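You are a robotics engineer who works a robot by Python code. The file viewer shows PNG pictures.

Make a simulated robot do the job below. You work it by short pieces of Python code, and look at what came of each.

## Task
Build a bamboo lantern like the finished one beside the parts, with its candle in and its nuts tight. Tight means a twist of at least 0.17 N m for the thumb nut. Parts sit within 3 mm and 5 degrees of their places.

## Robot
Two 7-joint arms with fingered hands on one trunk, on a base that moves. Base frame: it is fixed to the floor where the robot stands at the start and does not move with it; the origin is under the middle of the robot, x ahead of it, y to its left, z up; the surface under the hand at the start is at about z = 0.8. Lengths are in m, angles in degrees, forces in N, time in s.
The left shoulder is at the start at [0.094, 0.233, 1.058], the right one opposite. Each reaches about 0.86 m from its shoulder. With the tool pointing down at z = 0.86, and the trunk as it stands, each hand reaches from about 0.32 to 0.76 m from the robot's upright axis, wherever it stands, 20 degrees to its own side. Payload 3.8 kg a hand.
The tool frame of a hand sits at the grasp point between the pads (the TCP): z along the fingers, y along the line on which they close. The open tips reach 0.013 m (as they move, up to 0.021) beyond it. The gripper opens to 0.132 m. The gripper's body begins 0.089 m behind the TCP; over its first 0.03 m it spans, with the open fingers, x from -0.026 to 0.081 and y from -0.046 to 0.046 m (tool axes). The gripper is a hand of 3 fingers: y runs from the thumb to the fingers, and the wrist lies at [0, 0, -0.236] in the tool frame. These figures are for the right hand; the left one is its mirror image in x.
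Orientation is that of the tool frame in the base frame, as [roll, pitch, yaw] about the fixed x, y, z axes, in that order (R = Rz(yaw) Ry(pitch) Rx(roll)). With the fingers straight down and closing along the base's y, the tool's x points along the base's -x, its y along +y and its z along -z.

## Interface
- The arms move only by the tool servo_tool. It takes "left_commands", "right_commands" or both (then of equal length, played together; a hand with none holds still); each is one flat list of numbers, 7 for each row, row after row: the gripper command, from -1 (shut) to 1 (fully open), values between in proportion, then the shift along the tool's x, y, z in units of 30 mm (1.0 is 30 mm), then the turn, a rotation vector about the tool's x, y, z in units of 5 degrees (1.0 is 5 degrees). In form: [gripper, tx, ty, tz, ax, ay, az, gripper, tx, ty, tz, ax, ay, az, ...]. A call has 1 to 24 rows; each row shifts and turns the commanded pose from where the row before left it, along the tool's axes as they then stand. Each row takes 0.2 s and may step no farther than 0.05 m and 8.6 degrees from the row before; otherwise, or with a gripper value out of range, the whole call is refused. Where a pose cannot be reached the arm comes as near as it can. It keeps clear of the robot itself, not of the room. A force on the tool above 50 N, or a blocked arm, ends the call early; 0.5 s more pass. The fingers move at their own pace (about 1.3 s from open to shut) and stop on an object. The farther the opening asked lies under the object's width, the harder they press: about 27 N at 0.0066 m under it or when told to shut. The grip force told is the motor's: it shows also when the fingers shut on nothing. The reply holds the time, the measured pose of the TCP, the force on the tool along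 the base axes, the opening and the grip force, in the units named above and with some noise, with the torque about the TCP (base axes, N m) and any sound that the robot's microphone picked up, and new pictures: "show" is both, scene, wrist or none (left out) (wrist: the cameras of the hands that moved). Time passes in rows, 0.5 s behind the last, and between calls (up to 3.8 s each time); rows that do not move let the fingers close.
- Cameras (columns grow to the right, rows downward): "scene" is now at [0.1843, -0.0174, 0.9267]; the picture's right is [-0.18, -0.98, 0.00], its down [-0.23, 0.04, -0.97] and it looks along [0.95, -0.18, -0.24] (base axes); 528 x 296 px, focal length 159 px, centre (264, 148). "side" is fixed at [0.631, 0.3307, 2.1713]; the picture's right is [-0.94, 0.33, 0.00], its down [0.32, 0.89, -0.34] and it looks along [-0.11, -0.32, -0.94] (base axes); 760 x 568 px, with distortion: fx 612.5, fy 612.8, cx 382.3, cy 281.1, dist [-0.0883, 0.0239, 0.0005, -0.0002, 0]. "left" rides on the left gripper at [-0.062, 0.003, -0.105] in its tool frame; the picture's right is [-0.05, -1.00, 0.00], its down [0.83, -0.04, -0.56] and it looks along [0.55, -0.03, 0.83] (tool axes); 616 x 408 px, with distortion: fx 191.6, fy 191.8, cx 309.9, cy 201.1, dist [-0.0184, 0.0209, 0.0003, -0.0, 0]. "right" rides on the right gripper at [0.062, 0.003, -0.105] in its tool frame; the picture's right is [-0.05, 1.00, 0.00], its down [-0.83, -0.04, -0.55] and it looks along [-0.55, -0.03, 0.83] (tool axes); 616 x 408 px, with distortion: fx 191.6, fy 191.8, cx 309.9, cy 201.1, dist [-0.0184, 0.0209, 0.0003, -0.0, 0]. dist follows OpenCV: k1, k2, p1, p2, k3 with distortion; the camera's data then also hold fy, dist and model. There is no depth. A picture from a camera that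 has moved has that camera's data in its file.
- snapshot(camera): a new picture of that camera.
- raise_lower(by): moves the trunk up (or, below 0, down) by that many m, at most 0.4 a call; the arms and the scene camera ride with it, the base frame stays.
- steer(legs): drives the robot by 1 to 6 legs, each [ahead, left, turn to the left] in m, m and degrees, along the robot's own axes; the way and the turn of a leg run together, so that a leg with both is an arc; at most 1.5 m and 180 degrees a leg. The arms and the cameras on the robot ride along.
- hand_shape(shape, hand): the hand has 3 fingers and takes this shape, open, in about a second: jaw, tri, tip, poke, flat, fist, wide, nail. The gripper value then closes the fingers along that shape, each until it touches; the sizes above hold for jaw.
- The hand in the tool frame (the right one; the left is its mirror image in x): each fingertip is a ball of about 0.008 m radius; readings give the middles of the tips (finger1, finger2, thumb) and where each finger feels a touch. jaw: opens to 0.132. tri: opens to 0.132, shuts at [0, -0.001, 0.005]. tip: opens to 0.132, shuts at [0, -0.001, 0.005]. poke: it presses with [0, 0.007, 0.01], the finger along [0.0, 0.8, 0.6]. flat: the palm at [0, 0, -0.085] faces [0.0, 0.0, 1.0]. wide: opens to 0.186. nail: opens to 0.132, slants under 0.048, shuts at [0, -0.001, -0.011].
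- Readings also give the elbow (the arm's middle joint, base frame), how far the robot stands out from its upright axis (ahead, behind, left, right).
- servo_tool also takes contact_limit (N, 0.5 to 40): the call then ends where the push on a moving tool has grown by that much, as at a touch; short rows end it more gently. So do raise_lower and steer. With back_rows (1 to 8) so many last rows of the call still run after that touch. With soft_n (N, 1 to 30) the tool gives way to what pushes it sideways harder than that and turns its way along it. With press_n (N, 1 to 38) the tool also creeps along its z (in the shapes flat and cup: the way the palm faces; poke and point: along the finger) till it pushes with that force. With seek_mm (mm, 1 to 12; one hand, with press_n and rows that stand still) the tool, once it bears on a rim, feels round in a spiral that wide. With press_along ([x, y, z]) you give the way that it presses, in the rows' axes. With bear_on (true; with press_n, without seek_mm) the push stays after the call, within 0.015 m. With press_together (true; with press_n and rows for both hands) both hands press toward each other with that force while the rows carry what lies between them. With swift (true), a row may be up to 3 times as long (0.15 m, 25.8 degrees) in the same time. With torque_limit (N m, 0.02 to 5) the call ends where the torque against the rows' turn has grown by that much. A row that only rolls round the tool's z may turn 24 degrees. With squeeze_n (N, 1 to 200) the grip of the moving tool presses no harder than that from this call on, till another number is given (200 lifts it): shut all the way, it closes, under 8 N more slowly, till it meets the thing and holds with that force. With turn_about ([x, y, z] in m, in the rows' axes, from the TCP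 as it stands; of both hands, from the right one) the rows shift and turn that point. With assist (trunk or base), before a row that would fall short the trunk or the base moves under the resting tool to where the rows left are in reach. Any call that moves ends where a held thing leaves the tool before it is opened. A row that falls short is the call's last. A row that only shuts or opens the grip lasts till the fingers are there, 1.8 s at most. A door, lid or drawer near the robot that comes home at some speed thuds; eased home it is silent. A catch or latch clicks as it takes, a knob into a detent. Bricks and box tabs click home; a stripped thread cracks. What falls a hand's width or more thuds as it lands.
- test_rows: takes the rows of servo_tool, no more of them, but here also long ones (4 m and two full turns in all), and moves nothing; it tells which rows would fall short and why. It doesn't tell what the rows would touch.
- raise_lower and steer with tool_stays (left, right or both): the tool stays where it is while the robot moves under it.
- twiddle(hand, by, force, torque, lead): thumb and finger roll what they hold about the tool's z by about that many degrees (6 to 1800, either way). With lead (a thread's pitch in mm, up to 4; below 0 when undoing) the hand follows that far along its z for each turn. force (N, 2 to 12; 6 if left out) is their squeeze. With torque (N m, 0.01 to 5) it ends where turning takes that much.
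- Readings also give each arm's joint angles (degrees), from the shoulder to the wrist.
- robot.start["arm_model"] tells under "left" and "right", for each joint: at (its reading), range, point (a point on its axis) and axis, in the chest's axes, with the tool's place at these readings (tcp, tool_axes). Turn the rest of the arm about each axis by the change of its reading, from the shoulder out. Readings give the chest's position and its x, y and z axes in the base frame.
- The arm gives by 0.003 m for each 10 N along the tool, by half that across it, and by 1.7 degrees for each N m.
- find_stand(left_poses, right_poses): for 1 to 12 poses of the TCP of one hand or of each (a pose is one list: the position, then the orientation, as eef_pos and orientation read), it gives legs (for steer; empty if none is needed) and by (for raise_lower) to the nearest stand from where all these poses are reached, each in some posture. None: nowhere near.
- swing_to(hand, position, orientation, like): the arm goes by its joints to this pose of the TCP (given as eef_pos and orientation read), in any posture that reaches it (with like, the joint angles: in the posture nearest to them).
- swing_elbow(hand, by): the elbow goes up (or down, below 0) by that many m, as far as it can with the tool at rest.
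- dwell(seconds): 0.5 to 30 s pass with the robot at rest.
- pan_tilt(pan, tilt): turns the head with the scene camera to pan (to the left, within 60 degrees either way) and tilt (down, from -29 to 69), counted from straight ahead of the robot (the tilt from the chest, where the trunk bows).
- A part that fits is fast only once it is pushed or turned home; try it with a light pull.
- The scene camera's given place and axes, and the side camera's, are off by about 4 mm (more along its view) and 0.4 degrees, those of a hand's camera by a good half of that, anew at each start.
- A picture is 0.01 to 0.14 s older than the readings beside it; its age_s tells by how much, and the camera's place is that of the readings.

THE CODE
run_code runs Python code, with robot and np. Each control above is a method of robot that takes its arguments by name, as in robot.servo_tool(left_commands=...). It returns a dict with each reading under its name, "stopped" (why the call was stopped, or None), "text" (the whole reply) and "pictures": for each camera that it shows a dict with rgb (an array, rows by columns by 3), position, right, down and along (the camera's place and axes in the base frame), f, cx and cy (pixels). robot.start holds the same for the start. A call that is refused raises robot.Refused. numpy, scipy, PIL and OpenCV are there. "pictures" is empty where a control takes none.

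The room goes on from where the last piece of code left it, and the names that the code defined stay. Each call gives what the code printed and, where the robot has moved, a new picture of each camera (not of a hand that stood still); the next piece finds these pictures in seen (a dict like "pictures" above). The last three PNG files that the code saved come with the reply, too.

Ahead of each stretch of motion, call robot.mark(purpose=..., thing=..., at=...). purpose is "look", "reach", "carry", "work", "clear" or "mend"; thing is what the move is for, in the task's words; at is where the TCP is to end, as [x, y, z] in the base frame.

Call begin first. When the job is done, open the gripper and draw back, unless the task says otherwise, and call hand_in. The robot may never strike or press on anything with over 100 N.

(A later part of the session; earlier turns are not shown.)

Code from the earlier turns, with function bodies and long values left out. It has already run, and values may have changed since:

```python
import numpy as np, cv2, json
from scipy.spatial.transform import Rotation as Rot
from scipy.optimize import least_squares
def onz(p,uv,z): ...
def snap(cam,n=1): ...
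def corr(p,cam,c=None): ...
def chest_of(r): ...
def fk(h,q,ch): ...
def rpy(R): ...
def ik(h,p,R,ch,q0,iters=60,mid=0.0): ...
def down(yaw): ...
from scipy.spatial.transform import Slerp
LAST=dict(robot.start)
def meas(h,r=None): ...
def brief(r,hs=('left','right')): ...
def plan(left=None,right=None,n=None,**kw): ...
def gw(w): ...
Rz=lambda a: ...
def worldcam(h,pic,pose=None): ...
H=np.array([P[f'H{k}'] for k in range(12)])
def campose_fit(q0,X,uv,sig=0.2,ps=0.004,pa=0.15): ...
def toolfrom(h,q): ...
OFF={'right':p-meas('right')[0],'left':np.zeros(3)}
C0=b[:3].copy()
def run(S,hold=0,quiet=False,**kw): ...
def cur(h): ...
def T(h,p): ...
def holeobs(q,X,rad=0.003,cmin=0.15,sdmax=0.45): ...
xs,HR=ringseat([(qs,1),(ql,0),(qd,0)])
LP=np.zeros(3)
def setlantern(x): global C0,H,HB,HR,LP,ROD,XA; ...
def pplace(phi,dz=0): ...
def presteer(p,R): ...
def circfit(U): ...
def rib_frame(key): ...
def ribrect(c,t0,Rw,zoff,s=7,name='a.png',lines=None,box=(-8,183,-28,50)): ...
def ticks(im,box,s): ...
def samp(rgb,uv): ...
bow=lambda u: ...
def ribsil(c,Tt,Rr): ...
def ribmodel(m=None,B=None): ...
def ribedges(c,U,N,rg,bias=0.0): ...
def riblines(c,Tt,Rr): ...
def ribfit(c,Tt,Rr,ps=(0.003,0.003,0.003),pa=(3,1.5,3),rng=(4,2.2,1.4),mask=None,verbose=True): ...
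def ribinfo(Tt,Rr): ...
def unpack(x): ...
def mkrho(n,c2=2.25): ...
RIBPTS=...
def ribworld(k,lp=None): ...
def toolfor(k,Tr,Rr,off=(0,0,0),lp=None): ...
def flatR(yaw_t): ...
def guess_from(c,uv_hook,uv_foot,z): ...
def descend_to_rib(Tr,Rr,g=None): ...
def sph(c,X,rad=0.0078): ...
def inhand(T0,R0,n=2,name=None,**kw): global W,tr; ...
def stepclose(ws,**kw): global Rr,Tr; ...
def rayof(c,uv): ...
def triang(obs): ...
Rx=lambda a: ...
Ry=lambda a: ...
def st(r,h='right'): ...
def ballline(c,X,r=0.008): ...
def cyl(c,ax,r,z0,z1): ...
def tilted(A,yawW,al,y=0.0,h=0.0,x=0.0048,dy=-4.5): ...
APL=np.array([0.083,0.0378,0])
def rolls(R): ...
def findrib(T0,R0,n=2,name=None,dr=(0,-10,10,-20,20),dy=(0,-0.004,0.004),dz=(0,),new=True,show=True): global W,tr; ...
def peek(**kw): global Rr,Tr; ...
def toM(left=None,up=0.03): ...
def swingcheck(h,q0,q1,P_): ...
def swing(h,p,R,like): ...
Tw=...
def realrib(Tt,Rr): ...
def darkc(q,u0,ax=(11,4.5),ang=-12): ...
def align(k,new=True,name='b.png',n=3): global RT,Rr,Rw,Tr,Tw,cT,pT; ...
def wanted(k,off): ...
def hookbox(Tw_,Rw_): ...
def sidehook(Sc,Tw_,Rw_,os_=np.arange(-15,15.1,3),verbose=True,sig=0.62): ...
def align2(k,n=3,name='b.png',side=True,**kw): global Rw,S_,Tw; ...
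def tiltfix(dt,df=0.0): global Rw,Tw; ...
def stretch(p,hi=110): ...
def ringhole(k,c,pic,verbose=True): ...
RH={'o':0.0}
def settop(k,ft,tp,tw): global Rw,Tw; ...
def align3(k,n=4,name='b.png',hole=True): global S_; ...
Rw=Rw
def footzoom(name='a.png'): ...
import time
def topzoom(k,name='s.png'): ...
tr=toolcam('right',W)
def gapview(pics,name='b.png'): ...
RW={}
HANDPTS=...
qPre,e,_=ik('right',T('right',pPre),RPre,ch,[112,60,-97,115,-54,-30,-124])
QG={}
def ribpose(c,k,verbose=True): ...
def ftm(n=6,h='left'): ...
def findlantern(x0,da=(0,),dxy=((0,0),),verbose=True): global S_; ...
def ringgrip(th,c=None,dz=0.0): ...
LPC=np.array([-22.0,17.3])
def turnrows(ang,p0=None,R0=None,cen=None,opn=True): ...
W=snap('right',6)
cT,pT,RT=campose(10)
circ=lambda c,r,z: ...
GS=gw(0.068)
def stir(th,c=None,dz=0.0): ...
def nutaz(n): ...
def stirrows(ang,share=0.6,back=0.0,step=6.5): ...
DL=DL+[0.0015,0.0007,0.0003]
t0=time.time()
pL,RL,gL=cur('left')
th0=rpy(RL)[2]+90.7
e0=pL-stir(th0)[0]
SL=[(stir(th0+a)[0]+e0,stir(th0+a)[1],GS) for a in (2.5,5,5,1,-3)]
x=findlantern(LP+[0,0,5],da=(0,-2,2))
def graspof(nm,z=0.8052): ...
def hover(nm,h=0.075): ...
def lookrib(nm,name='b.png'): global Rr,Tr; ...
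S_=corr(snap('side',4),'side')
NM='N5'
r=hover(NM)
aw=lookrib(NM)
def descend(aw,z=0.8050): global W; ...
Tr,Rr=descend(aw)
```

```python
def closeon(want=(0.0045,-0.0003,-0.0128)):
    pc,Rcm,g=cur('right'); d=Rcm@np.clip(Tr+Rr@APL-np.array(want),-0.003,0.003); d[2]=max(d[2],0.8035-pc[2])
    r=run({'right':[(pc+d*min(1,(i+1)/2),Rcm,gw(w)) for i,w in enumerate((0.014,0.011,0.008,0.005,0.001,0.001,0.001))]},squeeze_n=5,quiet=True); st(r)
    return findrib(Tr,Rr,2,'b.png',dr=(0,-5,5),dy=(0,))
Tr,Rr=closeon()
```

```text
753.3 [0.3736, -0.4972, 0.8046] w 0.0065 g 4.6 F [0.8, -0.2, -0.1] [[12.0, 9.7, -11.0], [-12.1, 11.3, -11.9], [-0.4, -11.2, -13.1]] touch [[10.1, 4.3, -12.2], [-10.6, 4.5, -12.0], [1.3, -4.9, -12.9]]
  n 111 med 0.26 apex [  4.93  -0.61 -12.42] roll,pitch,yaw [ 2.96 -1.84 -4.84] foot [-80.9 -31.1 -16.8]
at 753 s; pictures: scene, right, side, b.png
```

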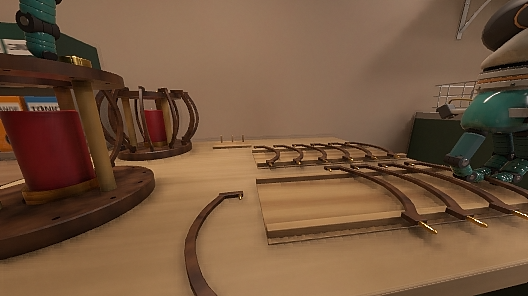

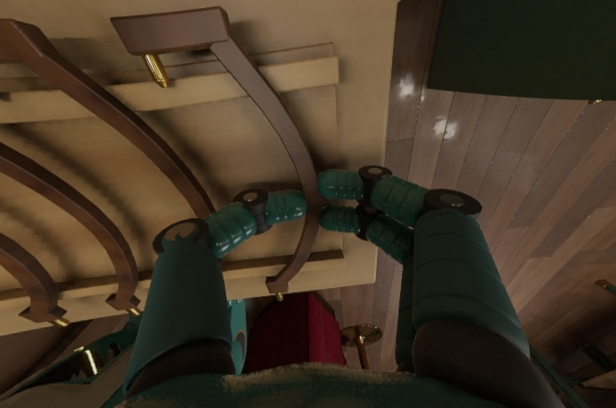

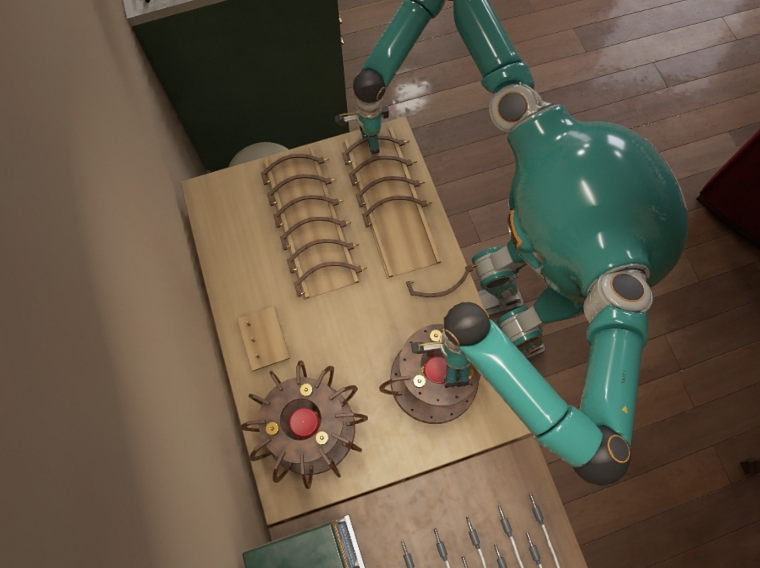

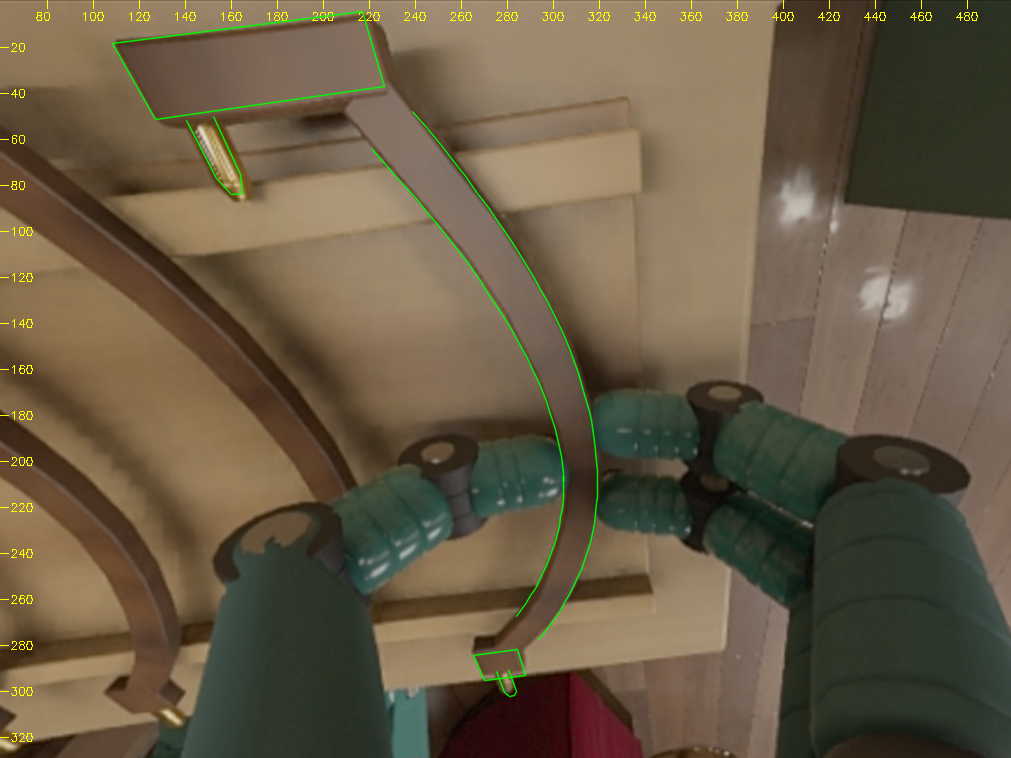

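```python
def carry(k):
    global Tr,Rr
    pF,RF=toolfor(k,Tr,Rr); robot.mark(purpose='carry',thing='rib',at=[float(x) for x in pF])
    S=toM(up=0.035); r=run(S,quiet=True); st(r); assert not r['stopped'],r['stopped']
    Tr,Rr=findrib(Tr,Rr,2,None,dr=(0,-5,5),dy=(0,)); assert ribfit.info[0]>80 and abs((Tr+Rr@APL)[2]+0.012)<0.004
    pP,RP=toolfor(k,Tr,Rr,off=(0.05,0.035,-0.085)); q,e,_=ik('right',T('right',pP),RP,chest_of(LAST),qPre); q0=np.array(LAST['right_joint angles'])
    a=swingcheck('right',q0,q,HANDPTS); b=swingcheck('right',q0,q,Tr+RIBPTS@Rr.T); print('  swing',q.round(0),a.min(1),b.min(1)); assert b[0].min()>0.835 and b[1].min()>0.12
    r=swing('right',T('right',pP),RP,q); st(r); return r
K_=10; r=carry(K_)
align.cmd=cur('right'); ft,tp=align(K_)
```

```text
rows 19 rib z [0.823 0.844 0.861 0.872 0.883 0.894 0.904 0.914 0.923 0.931 0.934 0.932 0.93  0.927 0.924 0.921 0.918 0.916 0.915]
757.5 [0.5205, -0.0993, 0.9444] w 0.0064 g 5.2 F [0.1, -0.1, -0.1] [[12.7, 10.7, -12.6], [-12.3, 10.4, -10.4], [-0.4, -11.2, -13.1]] touch [[10.1, 2.8, -11.9], [-9.5, 4.2, -10.3], [1.3, -3.7, -12.4]]
  n 117 med 0.25 apex [  4.1   -0.24 -13.02] roll,pitch,yaw [ 2.14 -0.28 -4.91] foot [-81.8 -30.8 -14.6]
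  swing [ 112.   60.  -97.  116.  -54.  -30. -124.] [0.897 0.123 0.221] [0.857 0.119 0.24 ]
Traceback (most recent call last):
  File "code260", line 9, in <module>
    K_=10; r=carry(K_)
             ~~~~~^^^^
  File "code260", line 7, in carry
    a=swingcheck('right',q0,q,HANDPTS); b=swingcheck('right',q0,q,Tr+RIBPTS@Rr.T); print('  swing',q.round(0),a.min(1),b.min(1)); assert b[0].min()>0.835 and b[1].min()>0.12
                                                                                                                                         ^^^^^^^^^^^^^^^^^^^^^^^^^^^^^^^^^^^^
AssertionError
at 758 s; pictures: scene, right, side
```

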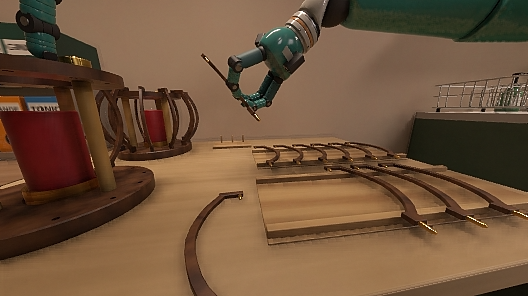

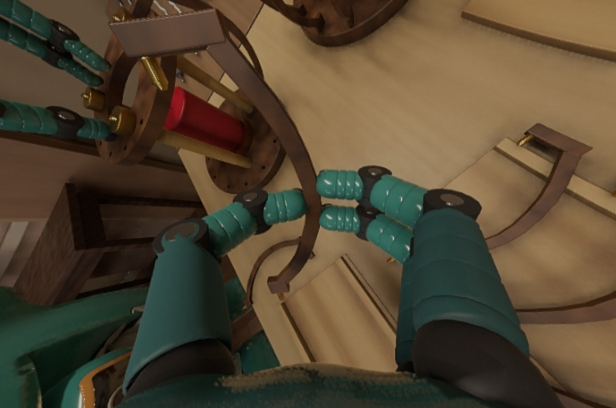

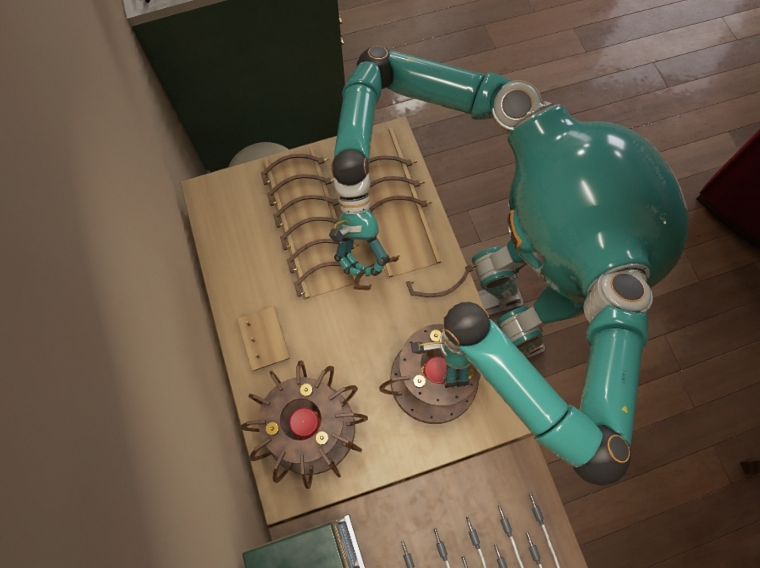

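```python
PLACED=[11]
RIBDENSE=np.array([[u,o,0] for u,o in [(0,-5.8),(0,8.4),(14,8.4),(17.4,16.1),(26.7,22.8),(36,28.6),(45.3,33.3),(54.7,37),(64,39.6),(72,41),(83,42),(95.5,41),(103,39.6),(111,37.7),(119,35),(127,32),(134,28),(142,24),(150,19),(160,17),(160,0),(160,-18)]])*1e-3
def placedpts():
    return np.vstack([ribworld(j)[0]+(RIBDENSE-[0,0.002,0])@ribworld(j)[1].T for j in PLACED])
def swingclear(q0,q1,P_):
    X=placedpts(); d=1
    for t in np.linspace(0,1,15):
        res=fk('right',q0+(q1-q0)*t,chest_of(LAST)); Y=res[0]+P_@res[1].T; d=min(d,np.linalg.norm(Y[:,None]-X[None],axis=2).min())
    return d
def toPre(k,off=(0.05,0.035,-0.085)):
    pP,RP=toolfor(k,Tr,Rr,off=off); q,e,_=ik('right',T('right',pP),RP,chest_of(LAST),qPre); q0=np.array(LAST['right_joint angles'])
    a=swingcheck('right',q0,q,HANDPTS); b=swingcheck('right',q0,q,Tr+RIBPTS@Rr.T); d=swingclear(q0,q,np.r_[HANDPTS,Tr+RIBDENSE@Rr.T])
    print('  swing',q.round(0),a.min(1),b.min(1),'ribs %.3f'%d); assert b[0].min()>0.835 and b[1].min()>0.11 and d>0.012
    r=swing('right',T('right',pP),RP,q); st(r); return r
def carry(k):
    global Tr,Rr
    pF,RF=toolfor(k,Tr,Rr); robot.mark(purpose='carry',thing='rib',at=[float(x) for x in pF])
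    S=toM(up=0.035); r=run(S,quiet=True); st(r); assert not r['stopped'],r['stopped']
    Tr,Rr=findrib(Tr,Rr,2,None,dr=(0,-5,5),dy=(0,)); assert ribfit.info[0]>80 and abs((Tr+Rr@APL)[2]+0.012)<0.004
r=toPre(K_)
align.cmd=cur('right'); ft,tp=align(K_)
```

```text
swing [ 112.   60.  -97.  116.  -54.  -30. -124.] [0.897 0.123 0.221] [0.857 0.119 0.24 ] ribs 0.124
760.1 [0.5569, 0.0022, 0.9507] w 0.0038 g 5.0 F [-0.6, -0.1, 0.0] [[11.7, 8.2, -12.3], [-11.8, 10.4, -10.6], [-0.3, -10.6, -13.7]] touch [[11.3, 3.2, -11.0], [-9.6, 3.1, -11.4], [0.2, -4.7, -8.7]]
  n 117 med 0.29 apex [ 1.69  0.02 -7.75] roll,pitch,yaw [-4.48 -0.78 -4.12] foot [-83.8 -31.7  -6.4]
  true-read [-1.9 -0.3  1.8] [-0.05 -0.03 -0.29] ['4', '5', '6', '9', '10'] [0.23 0.15 0.41 0.17 0.09]
  foot u,o,w [ 48.3   35.31 -73.98] top [ 50.24  38.81 -69.94] twist [-6.78 -1.25  0.9 ]
at 760 s; pictures: scene, right, side, b.png
```

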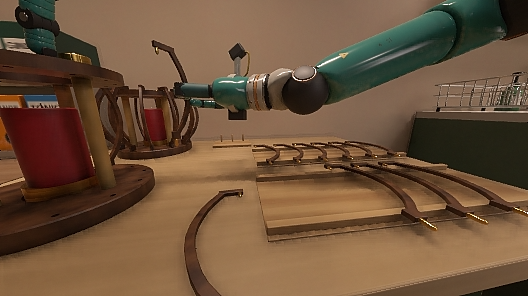

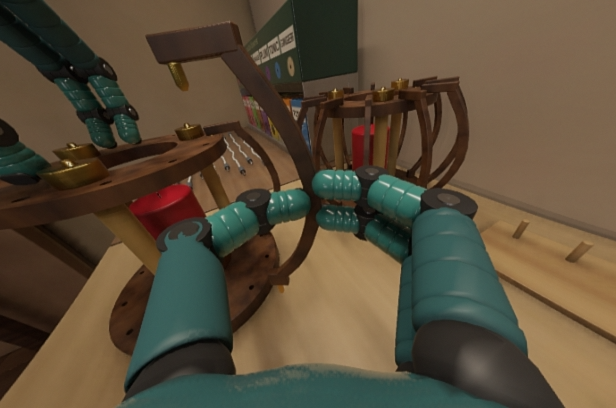

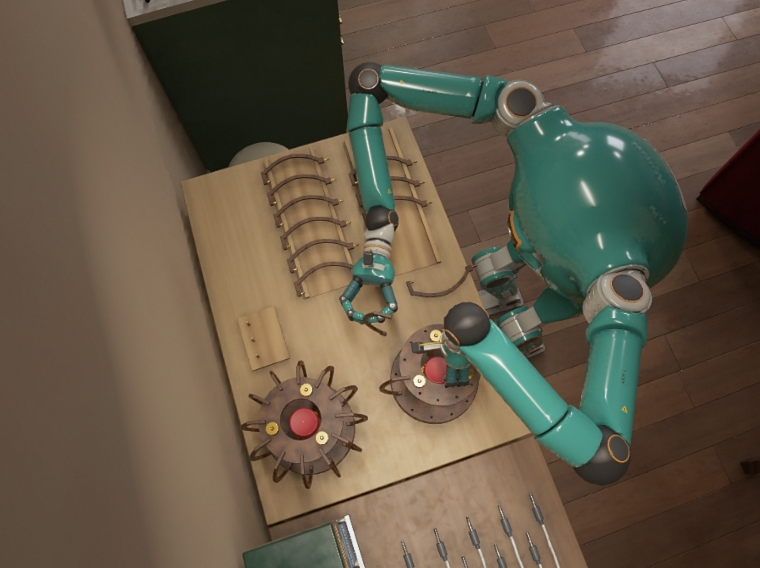

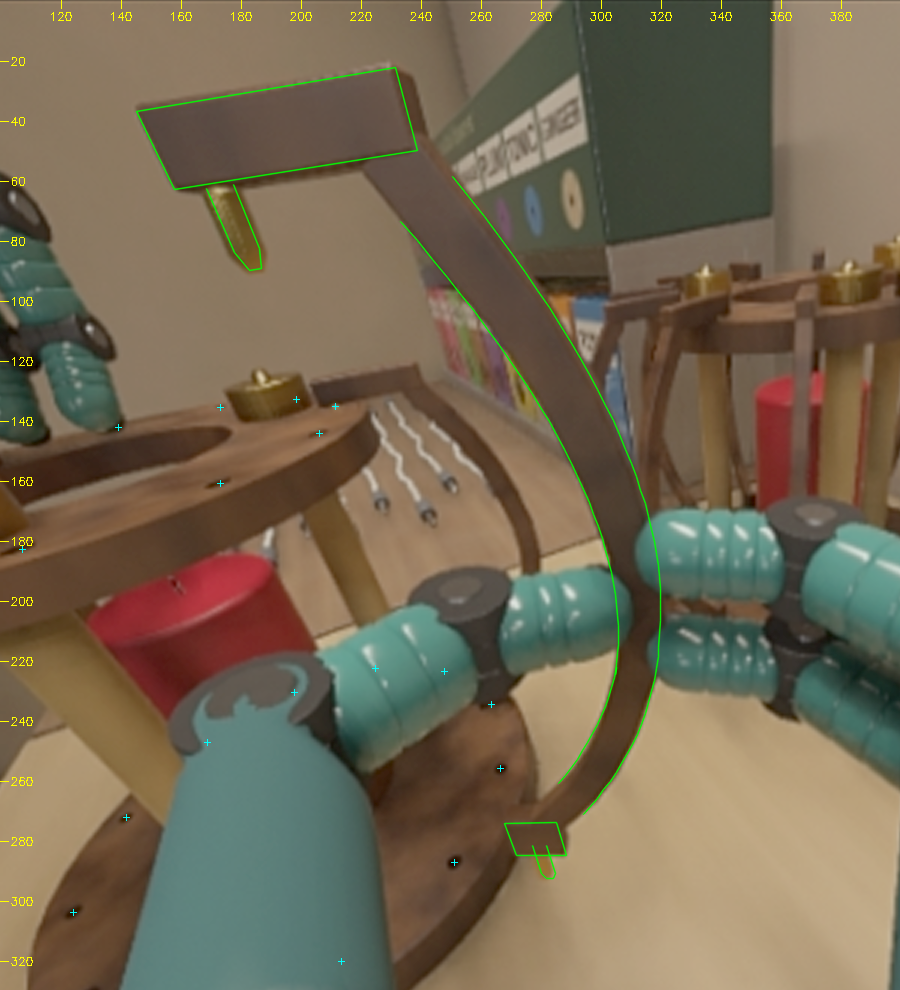

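```python
FB=np.array([-1.7,-0.2,1.35]); TB=np.array([0.0,0.3,-0.4])
def rigid2(c,X):
    """in-plane rigid fit of the holes X as the camera c sees them"""
    K,UV=holeobs(c,X,0.00275); Y=onz(c,UV,X[0,2]); cen=X.mean(0)
    f=lambda x:(((X[K]-cen)@Rz(x[2]).T+cen+np.r_[x[:2]*1e-3,0]-Y)[:,:2]*1e3).ravel()
    x=least_squares(f,np.zeros(3),loss='cauchy',f_scale=0.4).x; return (X-cen)@Rz(x[2]).T+cen+np.r_[x[:2]*1e-3,0],x,len(K)
def align4(k,n=4,name=None,near=True):
    global S_
    align.cmd=cur('right'); ft,tp=align(k,name=name,n=n); Hk,Rd=ribworld(k); tw=rolls(Rd.T@Rw)[0]; ft=ft*1e3-FB; tp=tp*1e3; j=(k-4)%12
    S_=corr(snap('side',4),'side'); Y,x,nk=rigid2(S_,HR[:12]); dr=Rd.T@(Y[j]-HR[j])*1e3
    v=Rd.T@(HR[j]-cT['position']); sl=v[1]/v[2]; wh=tp[2]-TB[2]-0.5-dr[2]; w=wh
    if near:
        dw,per=sidehook(S_,Tw,Rw,verbose=False); good=np.median(np.abs(per-dw))<0.6 and abs(dw)<4
        print('  hook by side %.1f%s, by hand %.1f'%(tp[2]+dw-dr[2],'' if good else ' (unsure)',wh))
        if good: w=0.8*(tp[2]+dw-dr[2])+0.2*wh
        if -v[0]>0.004:
            du,do,con=ringhole(k,cT,W,False); print('  ring hole do %.1f contrast %.0f'%(do,con))
            if con>7 and abs(do+1.3)<2.2: RH['o']=0.6*(do+1.5)
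    tp=np.array([tp[0],tp[1]-TB[1]+sl*(w-wh)-RH['o'],w]); settop(k,ft,tp,tw)
    print(' => foot',ft.round(1),'top',tp.round(1),'twist %.1f'%tw,'ring',dr[1:].round(1),nk); return ft,tp,tw
def goto_hover(k,ft,tp,tw,u=0.0215):
    keep=np.clip(tw,-1.5,1.5); settop(k,ft,tp,tw-keep)
    p1,R1=wanted(k,(0.032,0.012,-0.028)); p2,R2=wanted(k,(u,0,0))
    r=run(plan(right=[(p1,R1),(p2,R2)],step=0.02,blend=0.015),quiet=True); st(r); assert not r['stopped']; return r
RH['o']=0.0
ft,tp,tw=align4(K_,near=False); r=goto_hover(K_,ft,tp,tw)
ft,tp,tw=align4(K_); footzoom(); topzoom(K_)
```

```text
n 114 med 0.26 apex [ 1.6  -0.02 -7.89] roll,pitch,yaw [-4.49 -0.75 -4.03] foot [-83.8 -31.9  -6.5]
  true-read [-1.9 -0.3  1.7] [-0.05 -0.03 -0.29] ['4', '5', '6', '9', '10'] [0.27 0.13 0.4  0.15 0.07]
  foot u,o,w [ 48.28  35.13 -74.05] top [ 50.25  38.9  -70.12] twist [-6.8  -1.21  1.01]
 => foot [ 50.   35.3 -75.4] top [ 50.2  38.6 -69.1] twist -6.8 ring [ 0.  -1.1] 7
762.0 [0.5555, 0.0859, 0.9248] w 0.0034 g 4.5 F [-0.2, -0.2, -0.1] [[11.7, 8.2, -12.3], [-11.8, 10.4, -10.6], [-0.3, -10.6, -13.7]] touch [[10.6, 3.4, -11.8], [-10.5, 3.7, -10.2], [-0.6, -3.8, -9.0]]
  n 114 med 0.23 apex [ 2.41 -0.43 -5.71] roll,pitch,yaw [-2.5  -1.4  -4.08] foot [-83.  -32.3  -6.4]
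  true-read [-1.1  0.8  0.7] [-0.01 -0.03 -0.19] ['0', '4', '5', '9', '10'] [0.21 0.18 0.14 0.26 0.16]
  foot u,o,w [21.04 -0.14  1.3 ] top [22.73 -0.54 -0.32] twist [ 0.64  0.33 -0.39]
  hook by side -2.4, by hand 0.7
  ring hole do -0.8 contrast 20
 => foot [22.7  0.1 -0.1] top [22.7  0.3 -1.8] twist 0.6 ring [-0.  -1.1] 7
at 762 s; pictures: scene, right, side, a.png, s.png
```

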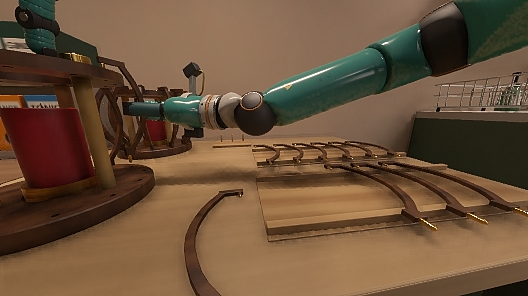

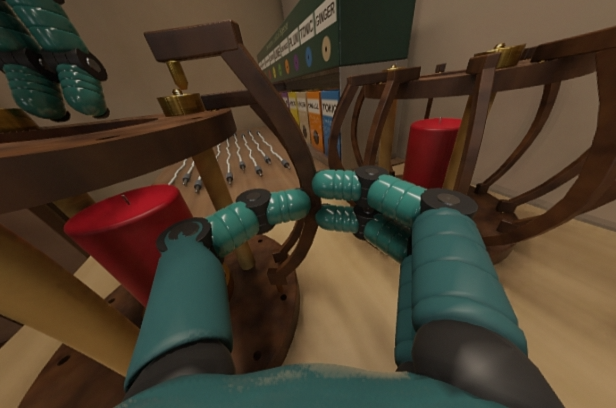

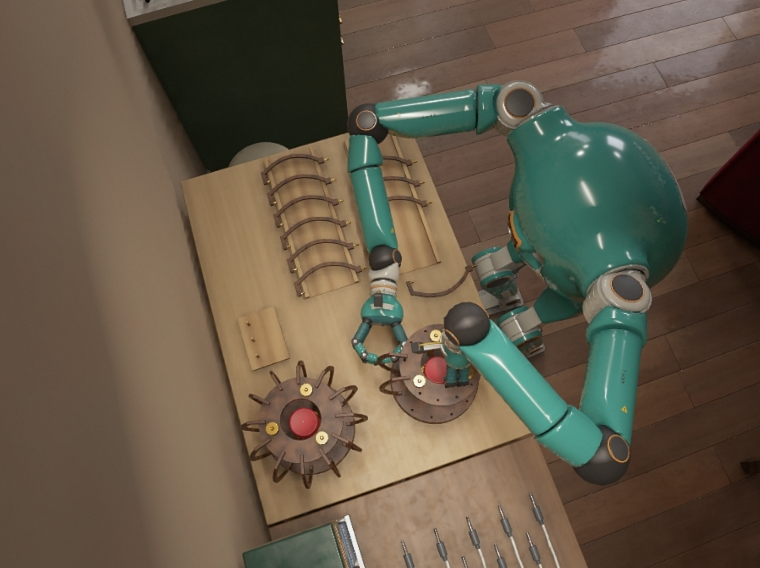

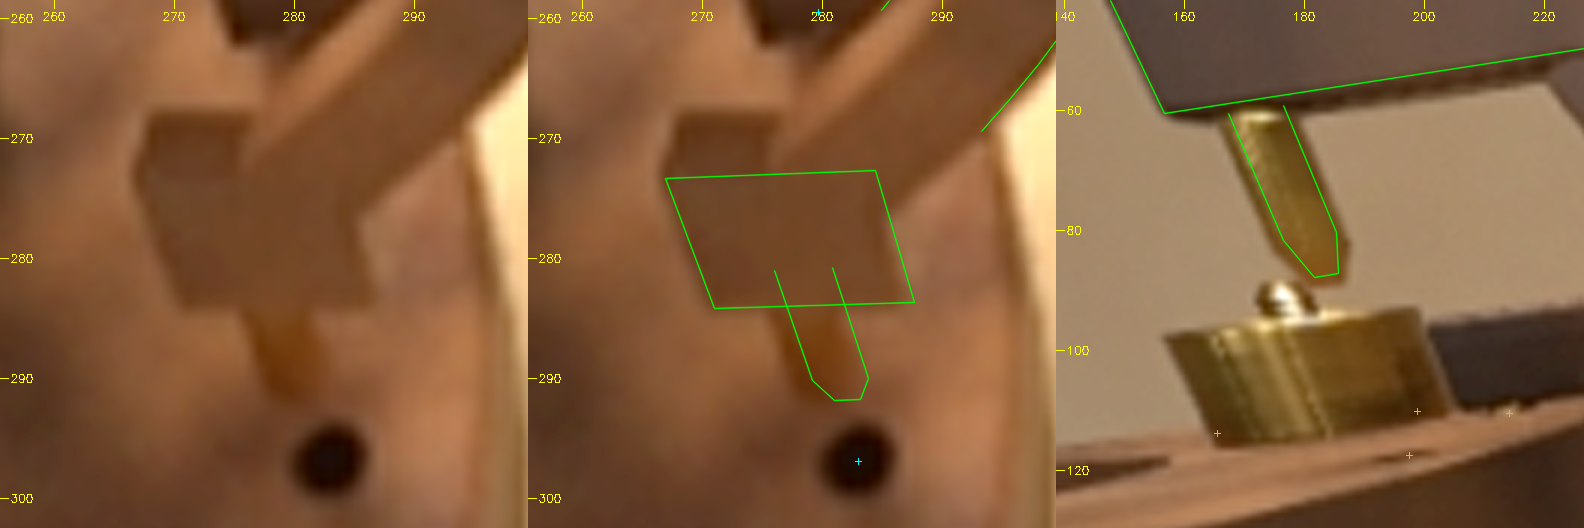

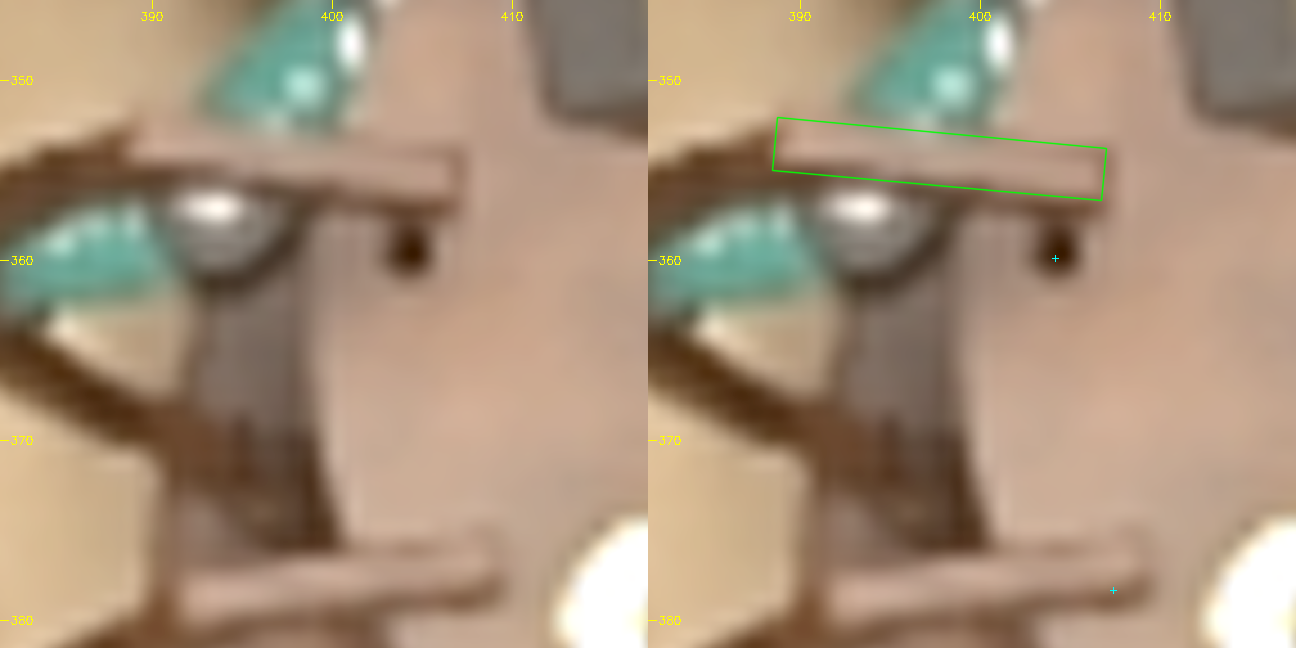

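```python
def lower(k,ft,tp,tw,u1,ufix,rows=None):
    """correct by the time the rib is at ufix, then go on down to u1 (mm)"""
    keep=np.clip(tw,-2.0,2.0); settop(k,ft,tp,tw-keep); pc,Rcm,g=cur('right')
    pa,Ra=wanted(k,(ufix*1e-3,0,0)); sl=Slerp([0,1],Rot.from_matrix([Rcm,Ra])); n=int(np.ceil((ufix-u1)/3.0))
    S=[(pc+(pa-pc)*t,sl(t).as_matrix(),g) for t in (0.55,1.0)]+[(pa-[0,0,(ufix-u1)*1e-3*(i+1)/n],Ra,g) for i in range(n)]
    r=run({'right':S},quiet=True); st(r); return r
tp[2]=-2.4
r=lower(K_,ft,tp,tw,12.5,19)
ft,tp,tw=align4(K_); footzoom(); topzoom(K_)
```

```text
763.6 [0.5538, 0.0887, 0.9153] w 0.0015 g 4.8 F [0.4, 1.1, 0.3] [[11.7, 8.2, -12.3], [-12.7, 7.7, -12.2], [-0.9, -8.3, -13.0]] touch [[11.4, 2.8, -10.6], [-9.7, 3.0, -11.5], [-0.5, -3.3, -9.1]]
  n 113 med 0.19 apex [ 4.89 -0.14 -9.15] roll,pitch,yaw [-5.01  0.25 -3.05] foot [-80.  -33.3  -5.9]
  true-read [ 0.4 -0.6  0.3] [ 0.01 -0.08 -0.09] ['4', '5', '9', '10'] [0.01 0.05 0.21 0.34]
  foot u,o,w [14.15 -1.38  1.8 ] top [15.99  0.21 -1.17] twist [-2.03  1.07  0.39]
  hook by side -1.0, by hand -0.2
 => foot [15.8 -1.2  0.5] top [16.  -0.1 -0.8] twist -2.0 ring [ 0.1 -1.1] 7
at 764 s; pictures: scene, right, side, a.png, s.png
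```

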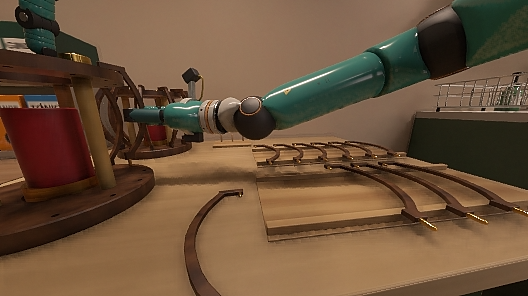

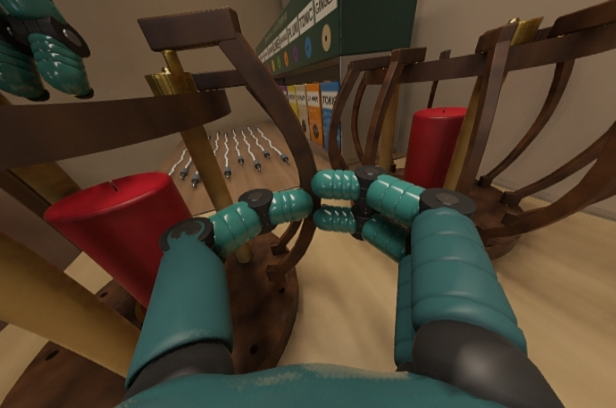

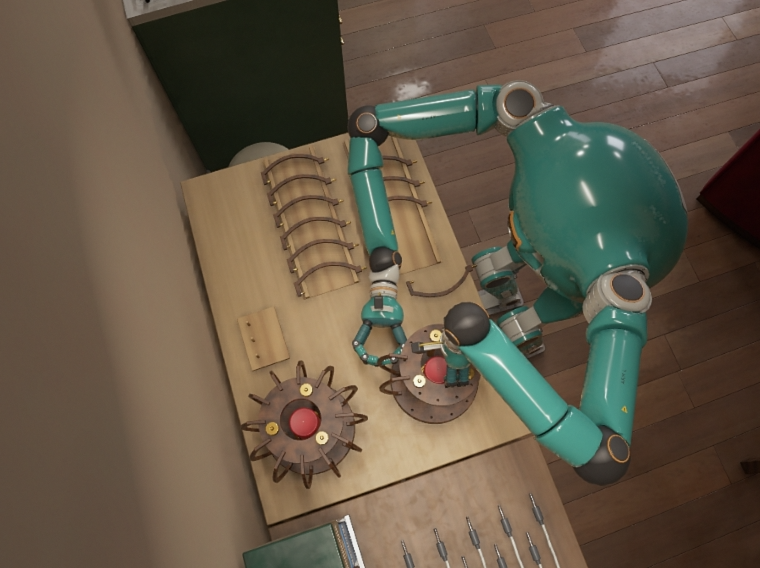

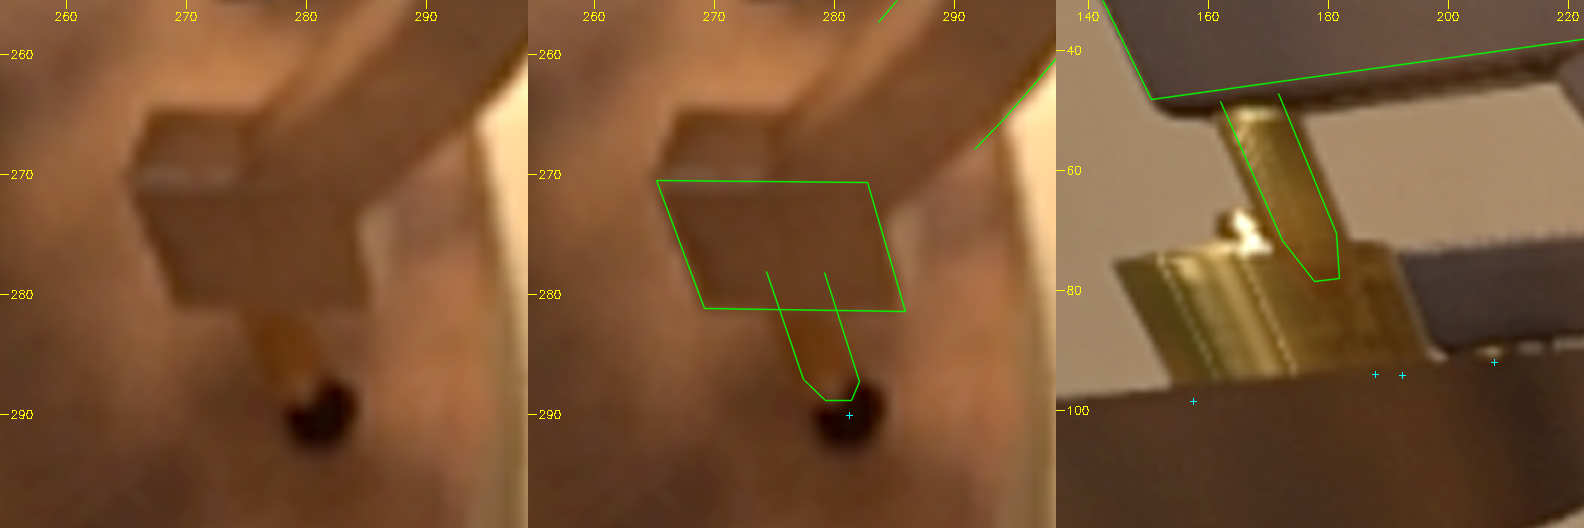

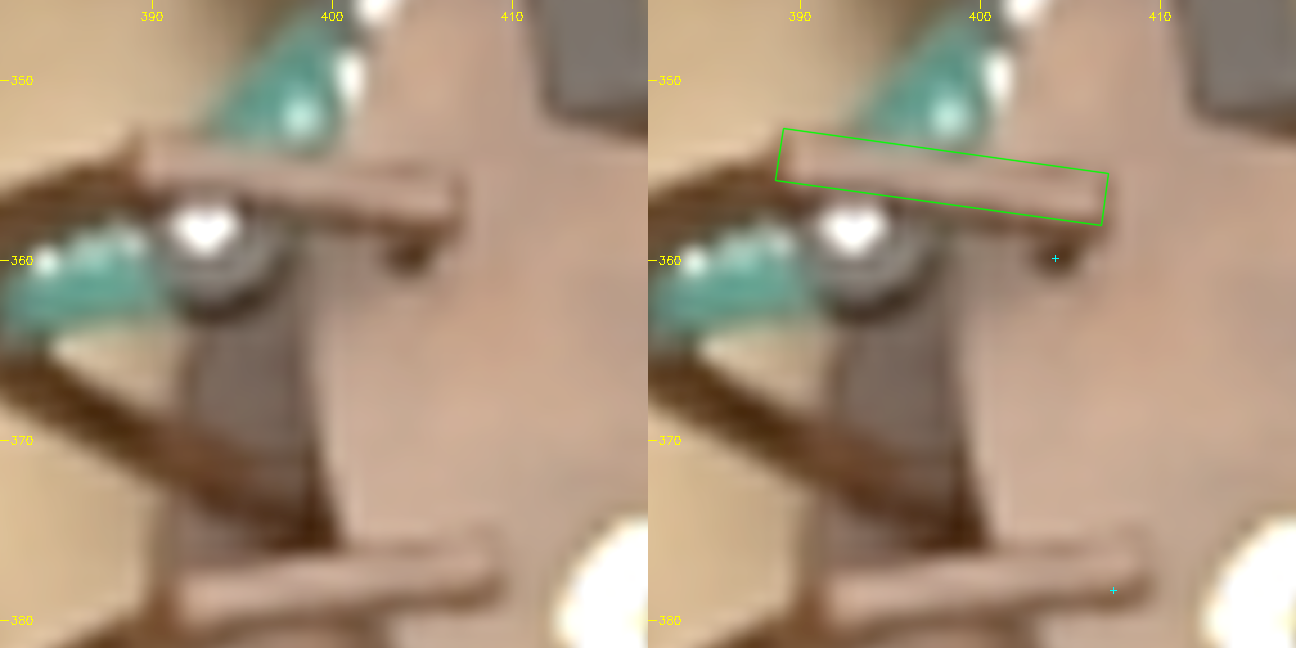

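```python
FB=np.array([-1.7,0.1,0.6])
r=lower(K_,np.array([15.8,-1.5,1.7]),np.array([16,-0.1,-0.9]),0.0,13.0,16.3)
ft,tp,tw=align4(K_); footzoom(); topzoom(K_)
```

```text
764.7 [0.5544, 0.0878, 0.9121] w 0.0007 g 5.2 F [0.5, 0.7, -0.2] [[11.2, 6.7, -11.1], [-12.7, 7.7, -12.2], [-0.9, -8.3, -13.0]] touch [[11.0, 2.7, -11.2], [-10.2, 3.5, -11.0], [0.5, -4.2, -8.6]]
  n 112 med 0.26 apex [ 4.65 -0.48 -7.44] roll,pitch,yaw [-4.6  -1.07 -4.22] foot [-80.9 -32.1  -6.5]
Traceback (most recent call last):
  File "code213", line 32, in align
    Tr,Rr=findrib(Tr,Rr,n,None,dr=(0,-5,5),dy=(0,),new=new); cT,pT,RT=campose(k); T_,R_=realrib(Tr,Rr); Tw,Rw=pT+RT@T_,RT@R_
                                                                      ~~~~~~~^^^
  File "code213", line 16, in campose
    qq,_,_=loc('right',W,H,False); K,UV=holeobs(qq,H,0.00275); X=H[K]; sg=np.full(len(K),0.3); c=qq; names=list(K)
           ~~~^^^^^^^^^^^^^^^^^^^
  File "code48", line 23, in loc
    q0=worldcam(h,pic); q,K,e=robustpose(q0,H if X is None else X,shift0=OFF[h],**kw)
                              ~~~~~~~~~~^^^^^^^^^^^^^^^^^^^^^^^^^^^^^^^^^^^^^^^^^^^^^
  File "code48", line 18, in robustpose
    q,res,d=campose_fit(q0,X[K],UV,0.2,ps,pa); e=np.linalg.norm(res,axis=1)
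                           ~^^^
IndexError: arrays used as indices must be of integer (or boolean) type
at 765 s; pictures: scene, right, side
```

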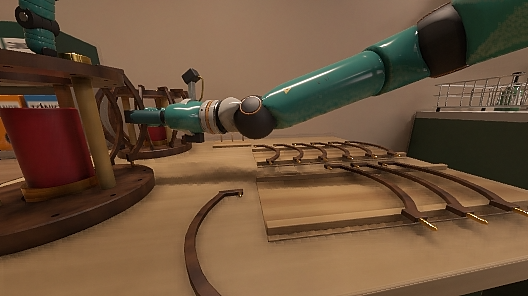

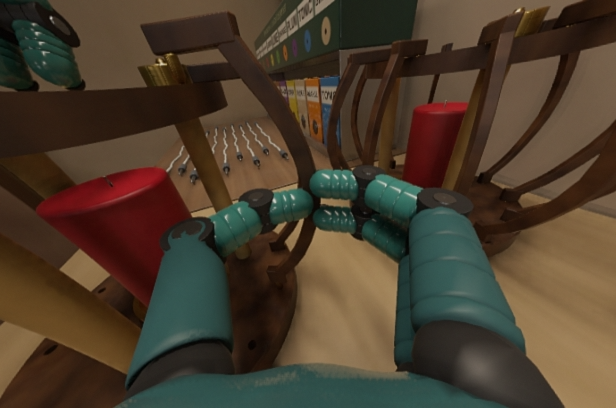

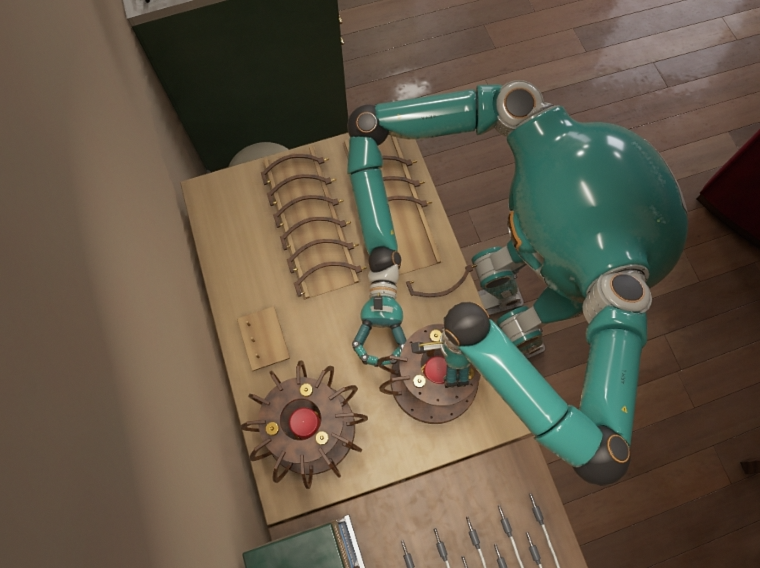

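```python
CD=np.array([-0.0012,0.0,0.0009]); CR=np.radians([-0.05,-0.13,-0.25])
def campose(k,verbose=True):
    pm,Rm=meas('right'); q0=worldcam('right',W,(pm+CD,Rot.from_rotvec(CR).as_matrix()@Rm)); free=np.array([j for j in range(12) if j not in PLACED]); best=None
    for dx in (0,-0.0015,0.0015):
        for dy in (0,-0.0015,0.0015):
            q=dict(q0); q['position']=q0['position']+[dx,dy,0]; K,UV=holeobs(q,H[free],0.00275)
            if len(K)==0: continue
            K=free[K]; sg=np.where(K==k,0.45,0.25)
            for it in range(3):
                c,res,d=campose_fit(q0,H[K],UV,sg,0.0012,0.15); e=np.linalg.norm(res,axis=1)
                if e.max()<0.7 or len(K)<2: break
                kp=e<e.max(); K,UV,sg=K[kp],UV[kp],sg[kp]
            sc=len(K)-e.mean()-np.linalg.norm(c['position']-q0['position'])*300
            if best is None or sc>best[0]: best=(sc,c,K,e)
    c,K,e=(q0,[],np.zeros(0)) if best is None else best[1:]
    p_,R_=toolfrom('right',c)
    if verbose: print('  true-read',((p_-pm)*1e3).round(1),np.degrees(Rot.from_matrix(R_@Rm.T).as_rotvec()).round(2),list(map(int,K)),e.round(2))
    return c,p_,R_
ft,tp,tw=align4(K_); footzoom(); topzoom(K_)
```

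```text
  n 112 med 0.27 apex [ 4.72 -0.48 -7.43] roll,pitch,yaw [-4.59 -1.19 -4.3 ] foot [-80.9 -32.   -6.7]
  true-read [ 0.4 -0.3  0.7] [-0.06 -0.17 -0.29] [4, 5, 9] [0.04 0.02 0.02]
  foot u,o,w [10.32  1.16 -0.6 ] top [11.74 -1.26  2.82] twist [-1.51 -1.34 -1.19]
  hook by side 0.7, by hand 2.1
 => foot [12.   1.1 -1.2] top [11.7 -1.3  0.9] twist -1.5 ring [1.  0.7] 7
at 765 s; pictures: a.png, s.png
```

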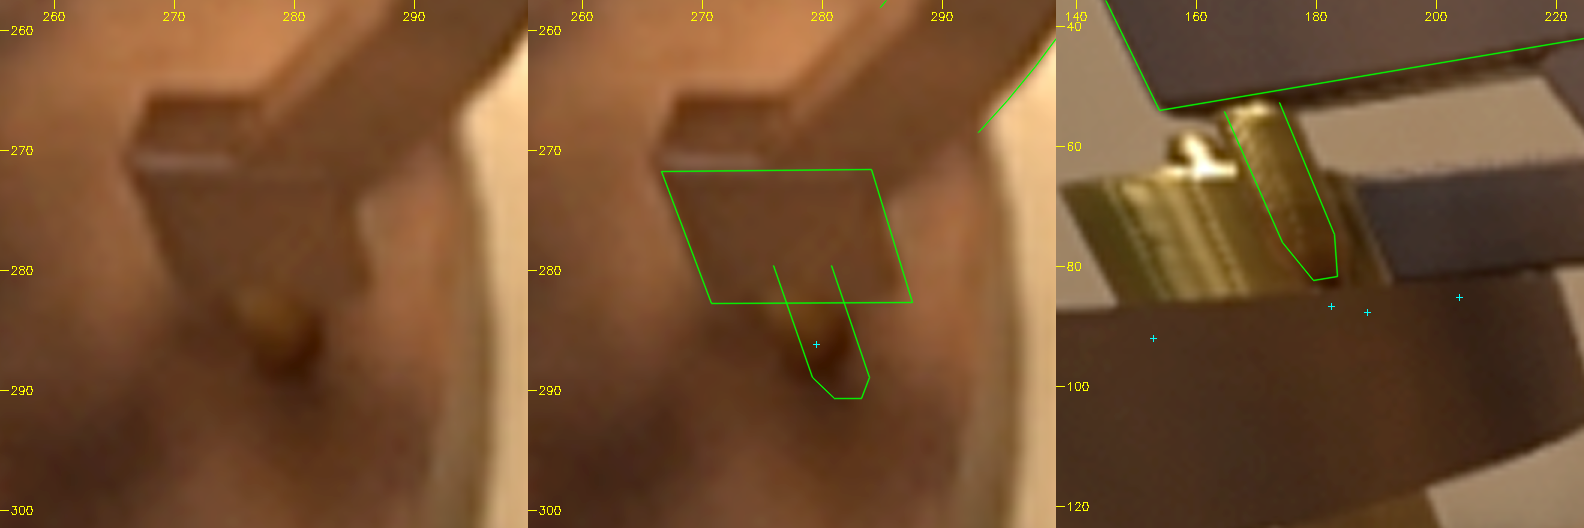

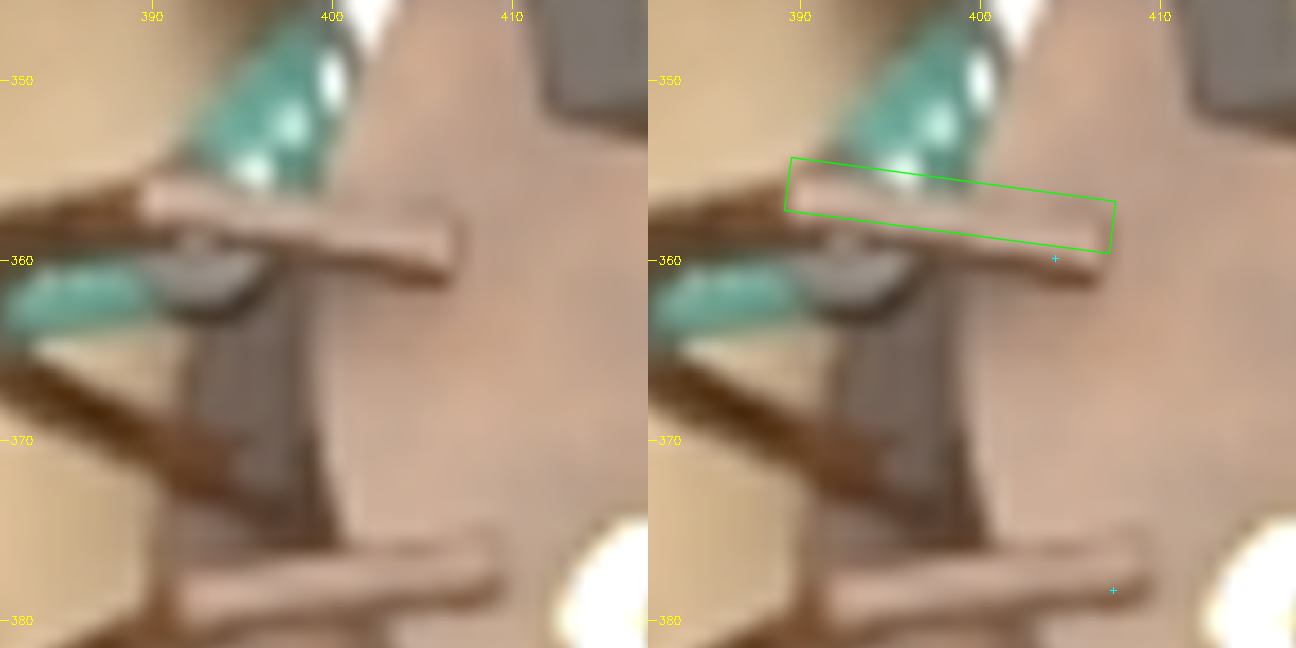

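```python
def rigid2(c,X,skip=()):
    K,UV=holeobs(c,X,0.00275); kp=np.array([j not in skip for j in K],bool); K,UV=K[kp],UV[kp]; cen=X.mean(0)
    if len(K)==0: return X,np.zeros(3),0
    Y=onz(c,UV,X[0,2]); f=lambda x:np.r_[(((X[K]-cen)@Rz(x[2]).T+cen+np.r_[x[:2]*1e-3,0]-Y)[:,:2]*1e3).ravel(),x*[0.15,0.15,0.3]]
    x=least_squares(f,np.zeros(3),loss='soft_l1',f_scale=0.4).x; return (X-cen)@Rz(x[2]).T+cen+np.r_[x[:2]*1e-3,0],x,len(K)
DR={10:np.array([0,0.05,-1.1])}
def align4(k,n=4,name=None,near=True):
    global S_
    align.cmd=cur('right'); ft,tp=align(k,name=name,n=n); Hk,Rd=ribworld(k); tw=rolls(Rd.T@Rw)[0]; ft=ft*1e3-FB; tp=tp*1e3; j=(k-4)%12
    S_=corr(snap('side',4),'side')
    if not near:
        K,UV=holeobs(S_,HR[[j]],0.00275); Y,x,nk=rigid2(S_,HR[:12],[(i-4)%12 for i in PLACED]); DR[k]=Rd.T@(Y[j]-HR[j])*1e3
        if len(K): d1=Rd.T@(onz(S_,UV,HR[0,2])[0]-HR[j])*1e3; print('  ring hole alone',d1.round(1),'fit',DR[k].round(1),nk); DR[k]=0.5*(DR[k]+d1)
    dr=DR[k]; v=Rd.T@(HR[j]-cT['position']); sl=v[1]/v[2]; wh=tp[2]-TB[2]-0.5-dr[2]; w=wh
    if near:
        dw,per=sidehook(S_,Tw,Rw,verbose=False); good=np.median(np.abs(per-dw))<0.6 and abs(dw)<5
        print('  hook by side %.1f%s, by hand %.1f'%(tp[2]+dw-dr[2],'' if good else ' (unsure)',wh))
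        if good: w=tp[2]+dw-dr[2]
        if -v[0]>0.004:
            du,do,con=ringhole(k,cT,W,False); print('  ring hole do %.1f contrast %.0f'%(do,con))
            if con>7 and abs(do+1.3)<2.2: RH['o']=0.6*(do+1.2)
    tp=np.array([tp[0],tp[1]-TB[1]+sl*(w-wh)-RH['o'],w]); settop(k,ft,tp,tw)
    print(' => foot',ft.round(1),'top',tp.round(1),'twist %.1f'%tw); return ft,tp,tw
r=lower(K_,np.array([11.7,0.3,-0.5]),np.array([11.7,-0.3,2.5]),0.0,6.5,12.2)
ft,tp,tw=align4(K_); footzoom(); topzoom(K_)
```

```text
765.8 [0.5558, 0.0863, 0.905] w 0.0 g 5.2 F [0.7, 0.1, 0.1] [[12.2, 7.0, -11.5], [-12.1, 7.9, -9.9], [-0.9, -8.3, -13.0]] touch [[11.3, 2.7, -11.1], [-9.9, 2.7, -10.2], [-0.3, -5.0, -9.0]]
  n 111 med 0.21 apex [ 4.86 -0.6  -8.25] roll,pitch,yaw [-4.79 -0.48 -3.87] foot [-80.5 -32.7  -6.3]
  true-read [-1.2  0.5  1.7] [-0.01 -0.09 -0.27] [4, 5, 9] [0.02 0.05 0.02]
  foot u,o,w [4.59 0.47 0.32] top [ 6.21 -0.59 -0.52] twist [-1.76  0.28 -0.63]
  hook by side -0.6, by hand 0.5
 => foot [ 6.3  0.4 -0.3] top [ 6.2 -0.6 -0.6] twist -1.8
at 766 s; pictures: scene, right, side, a.png, s.png
```

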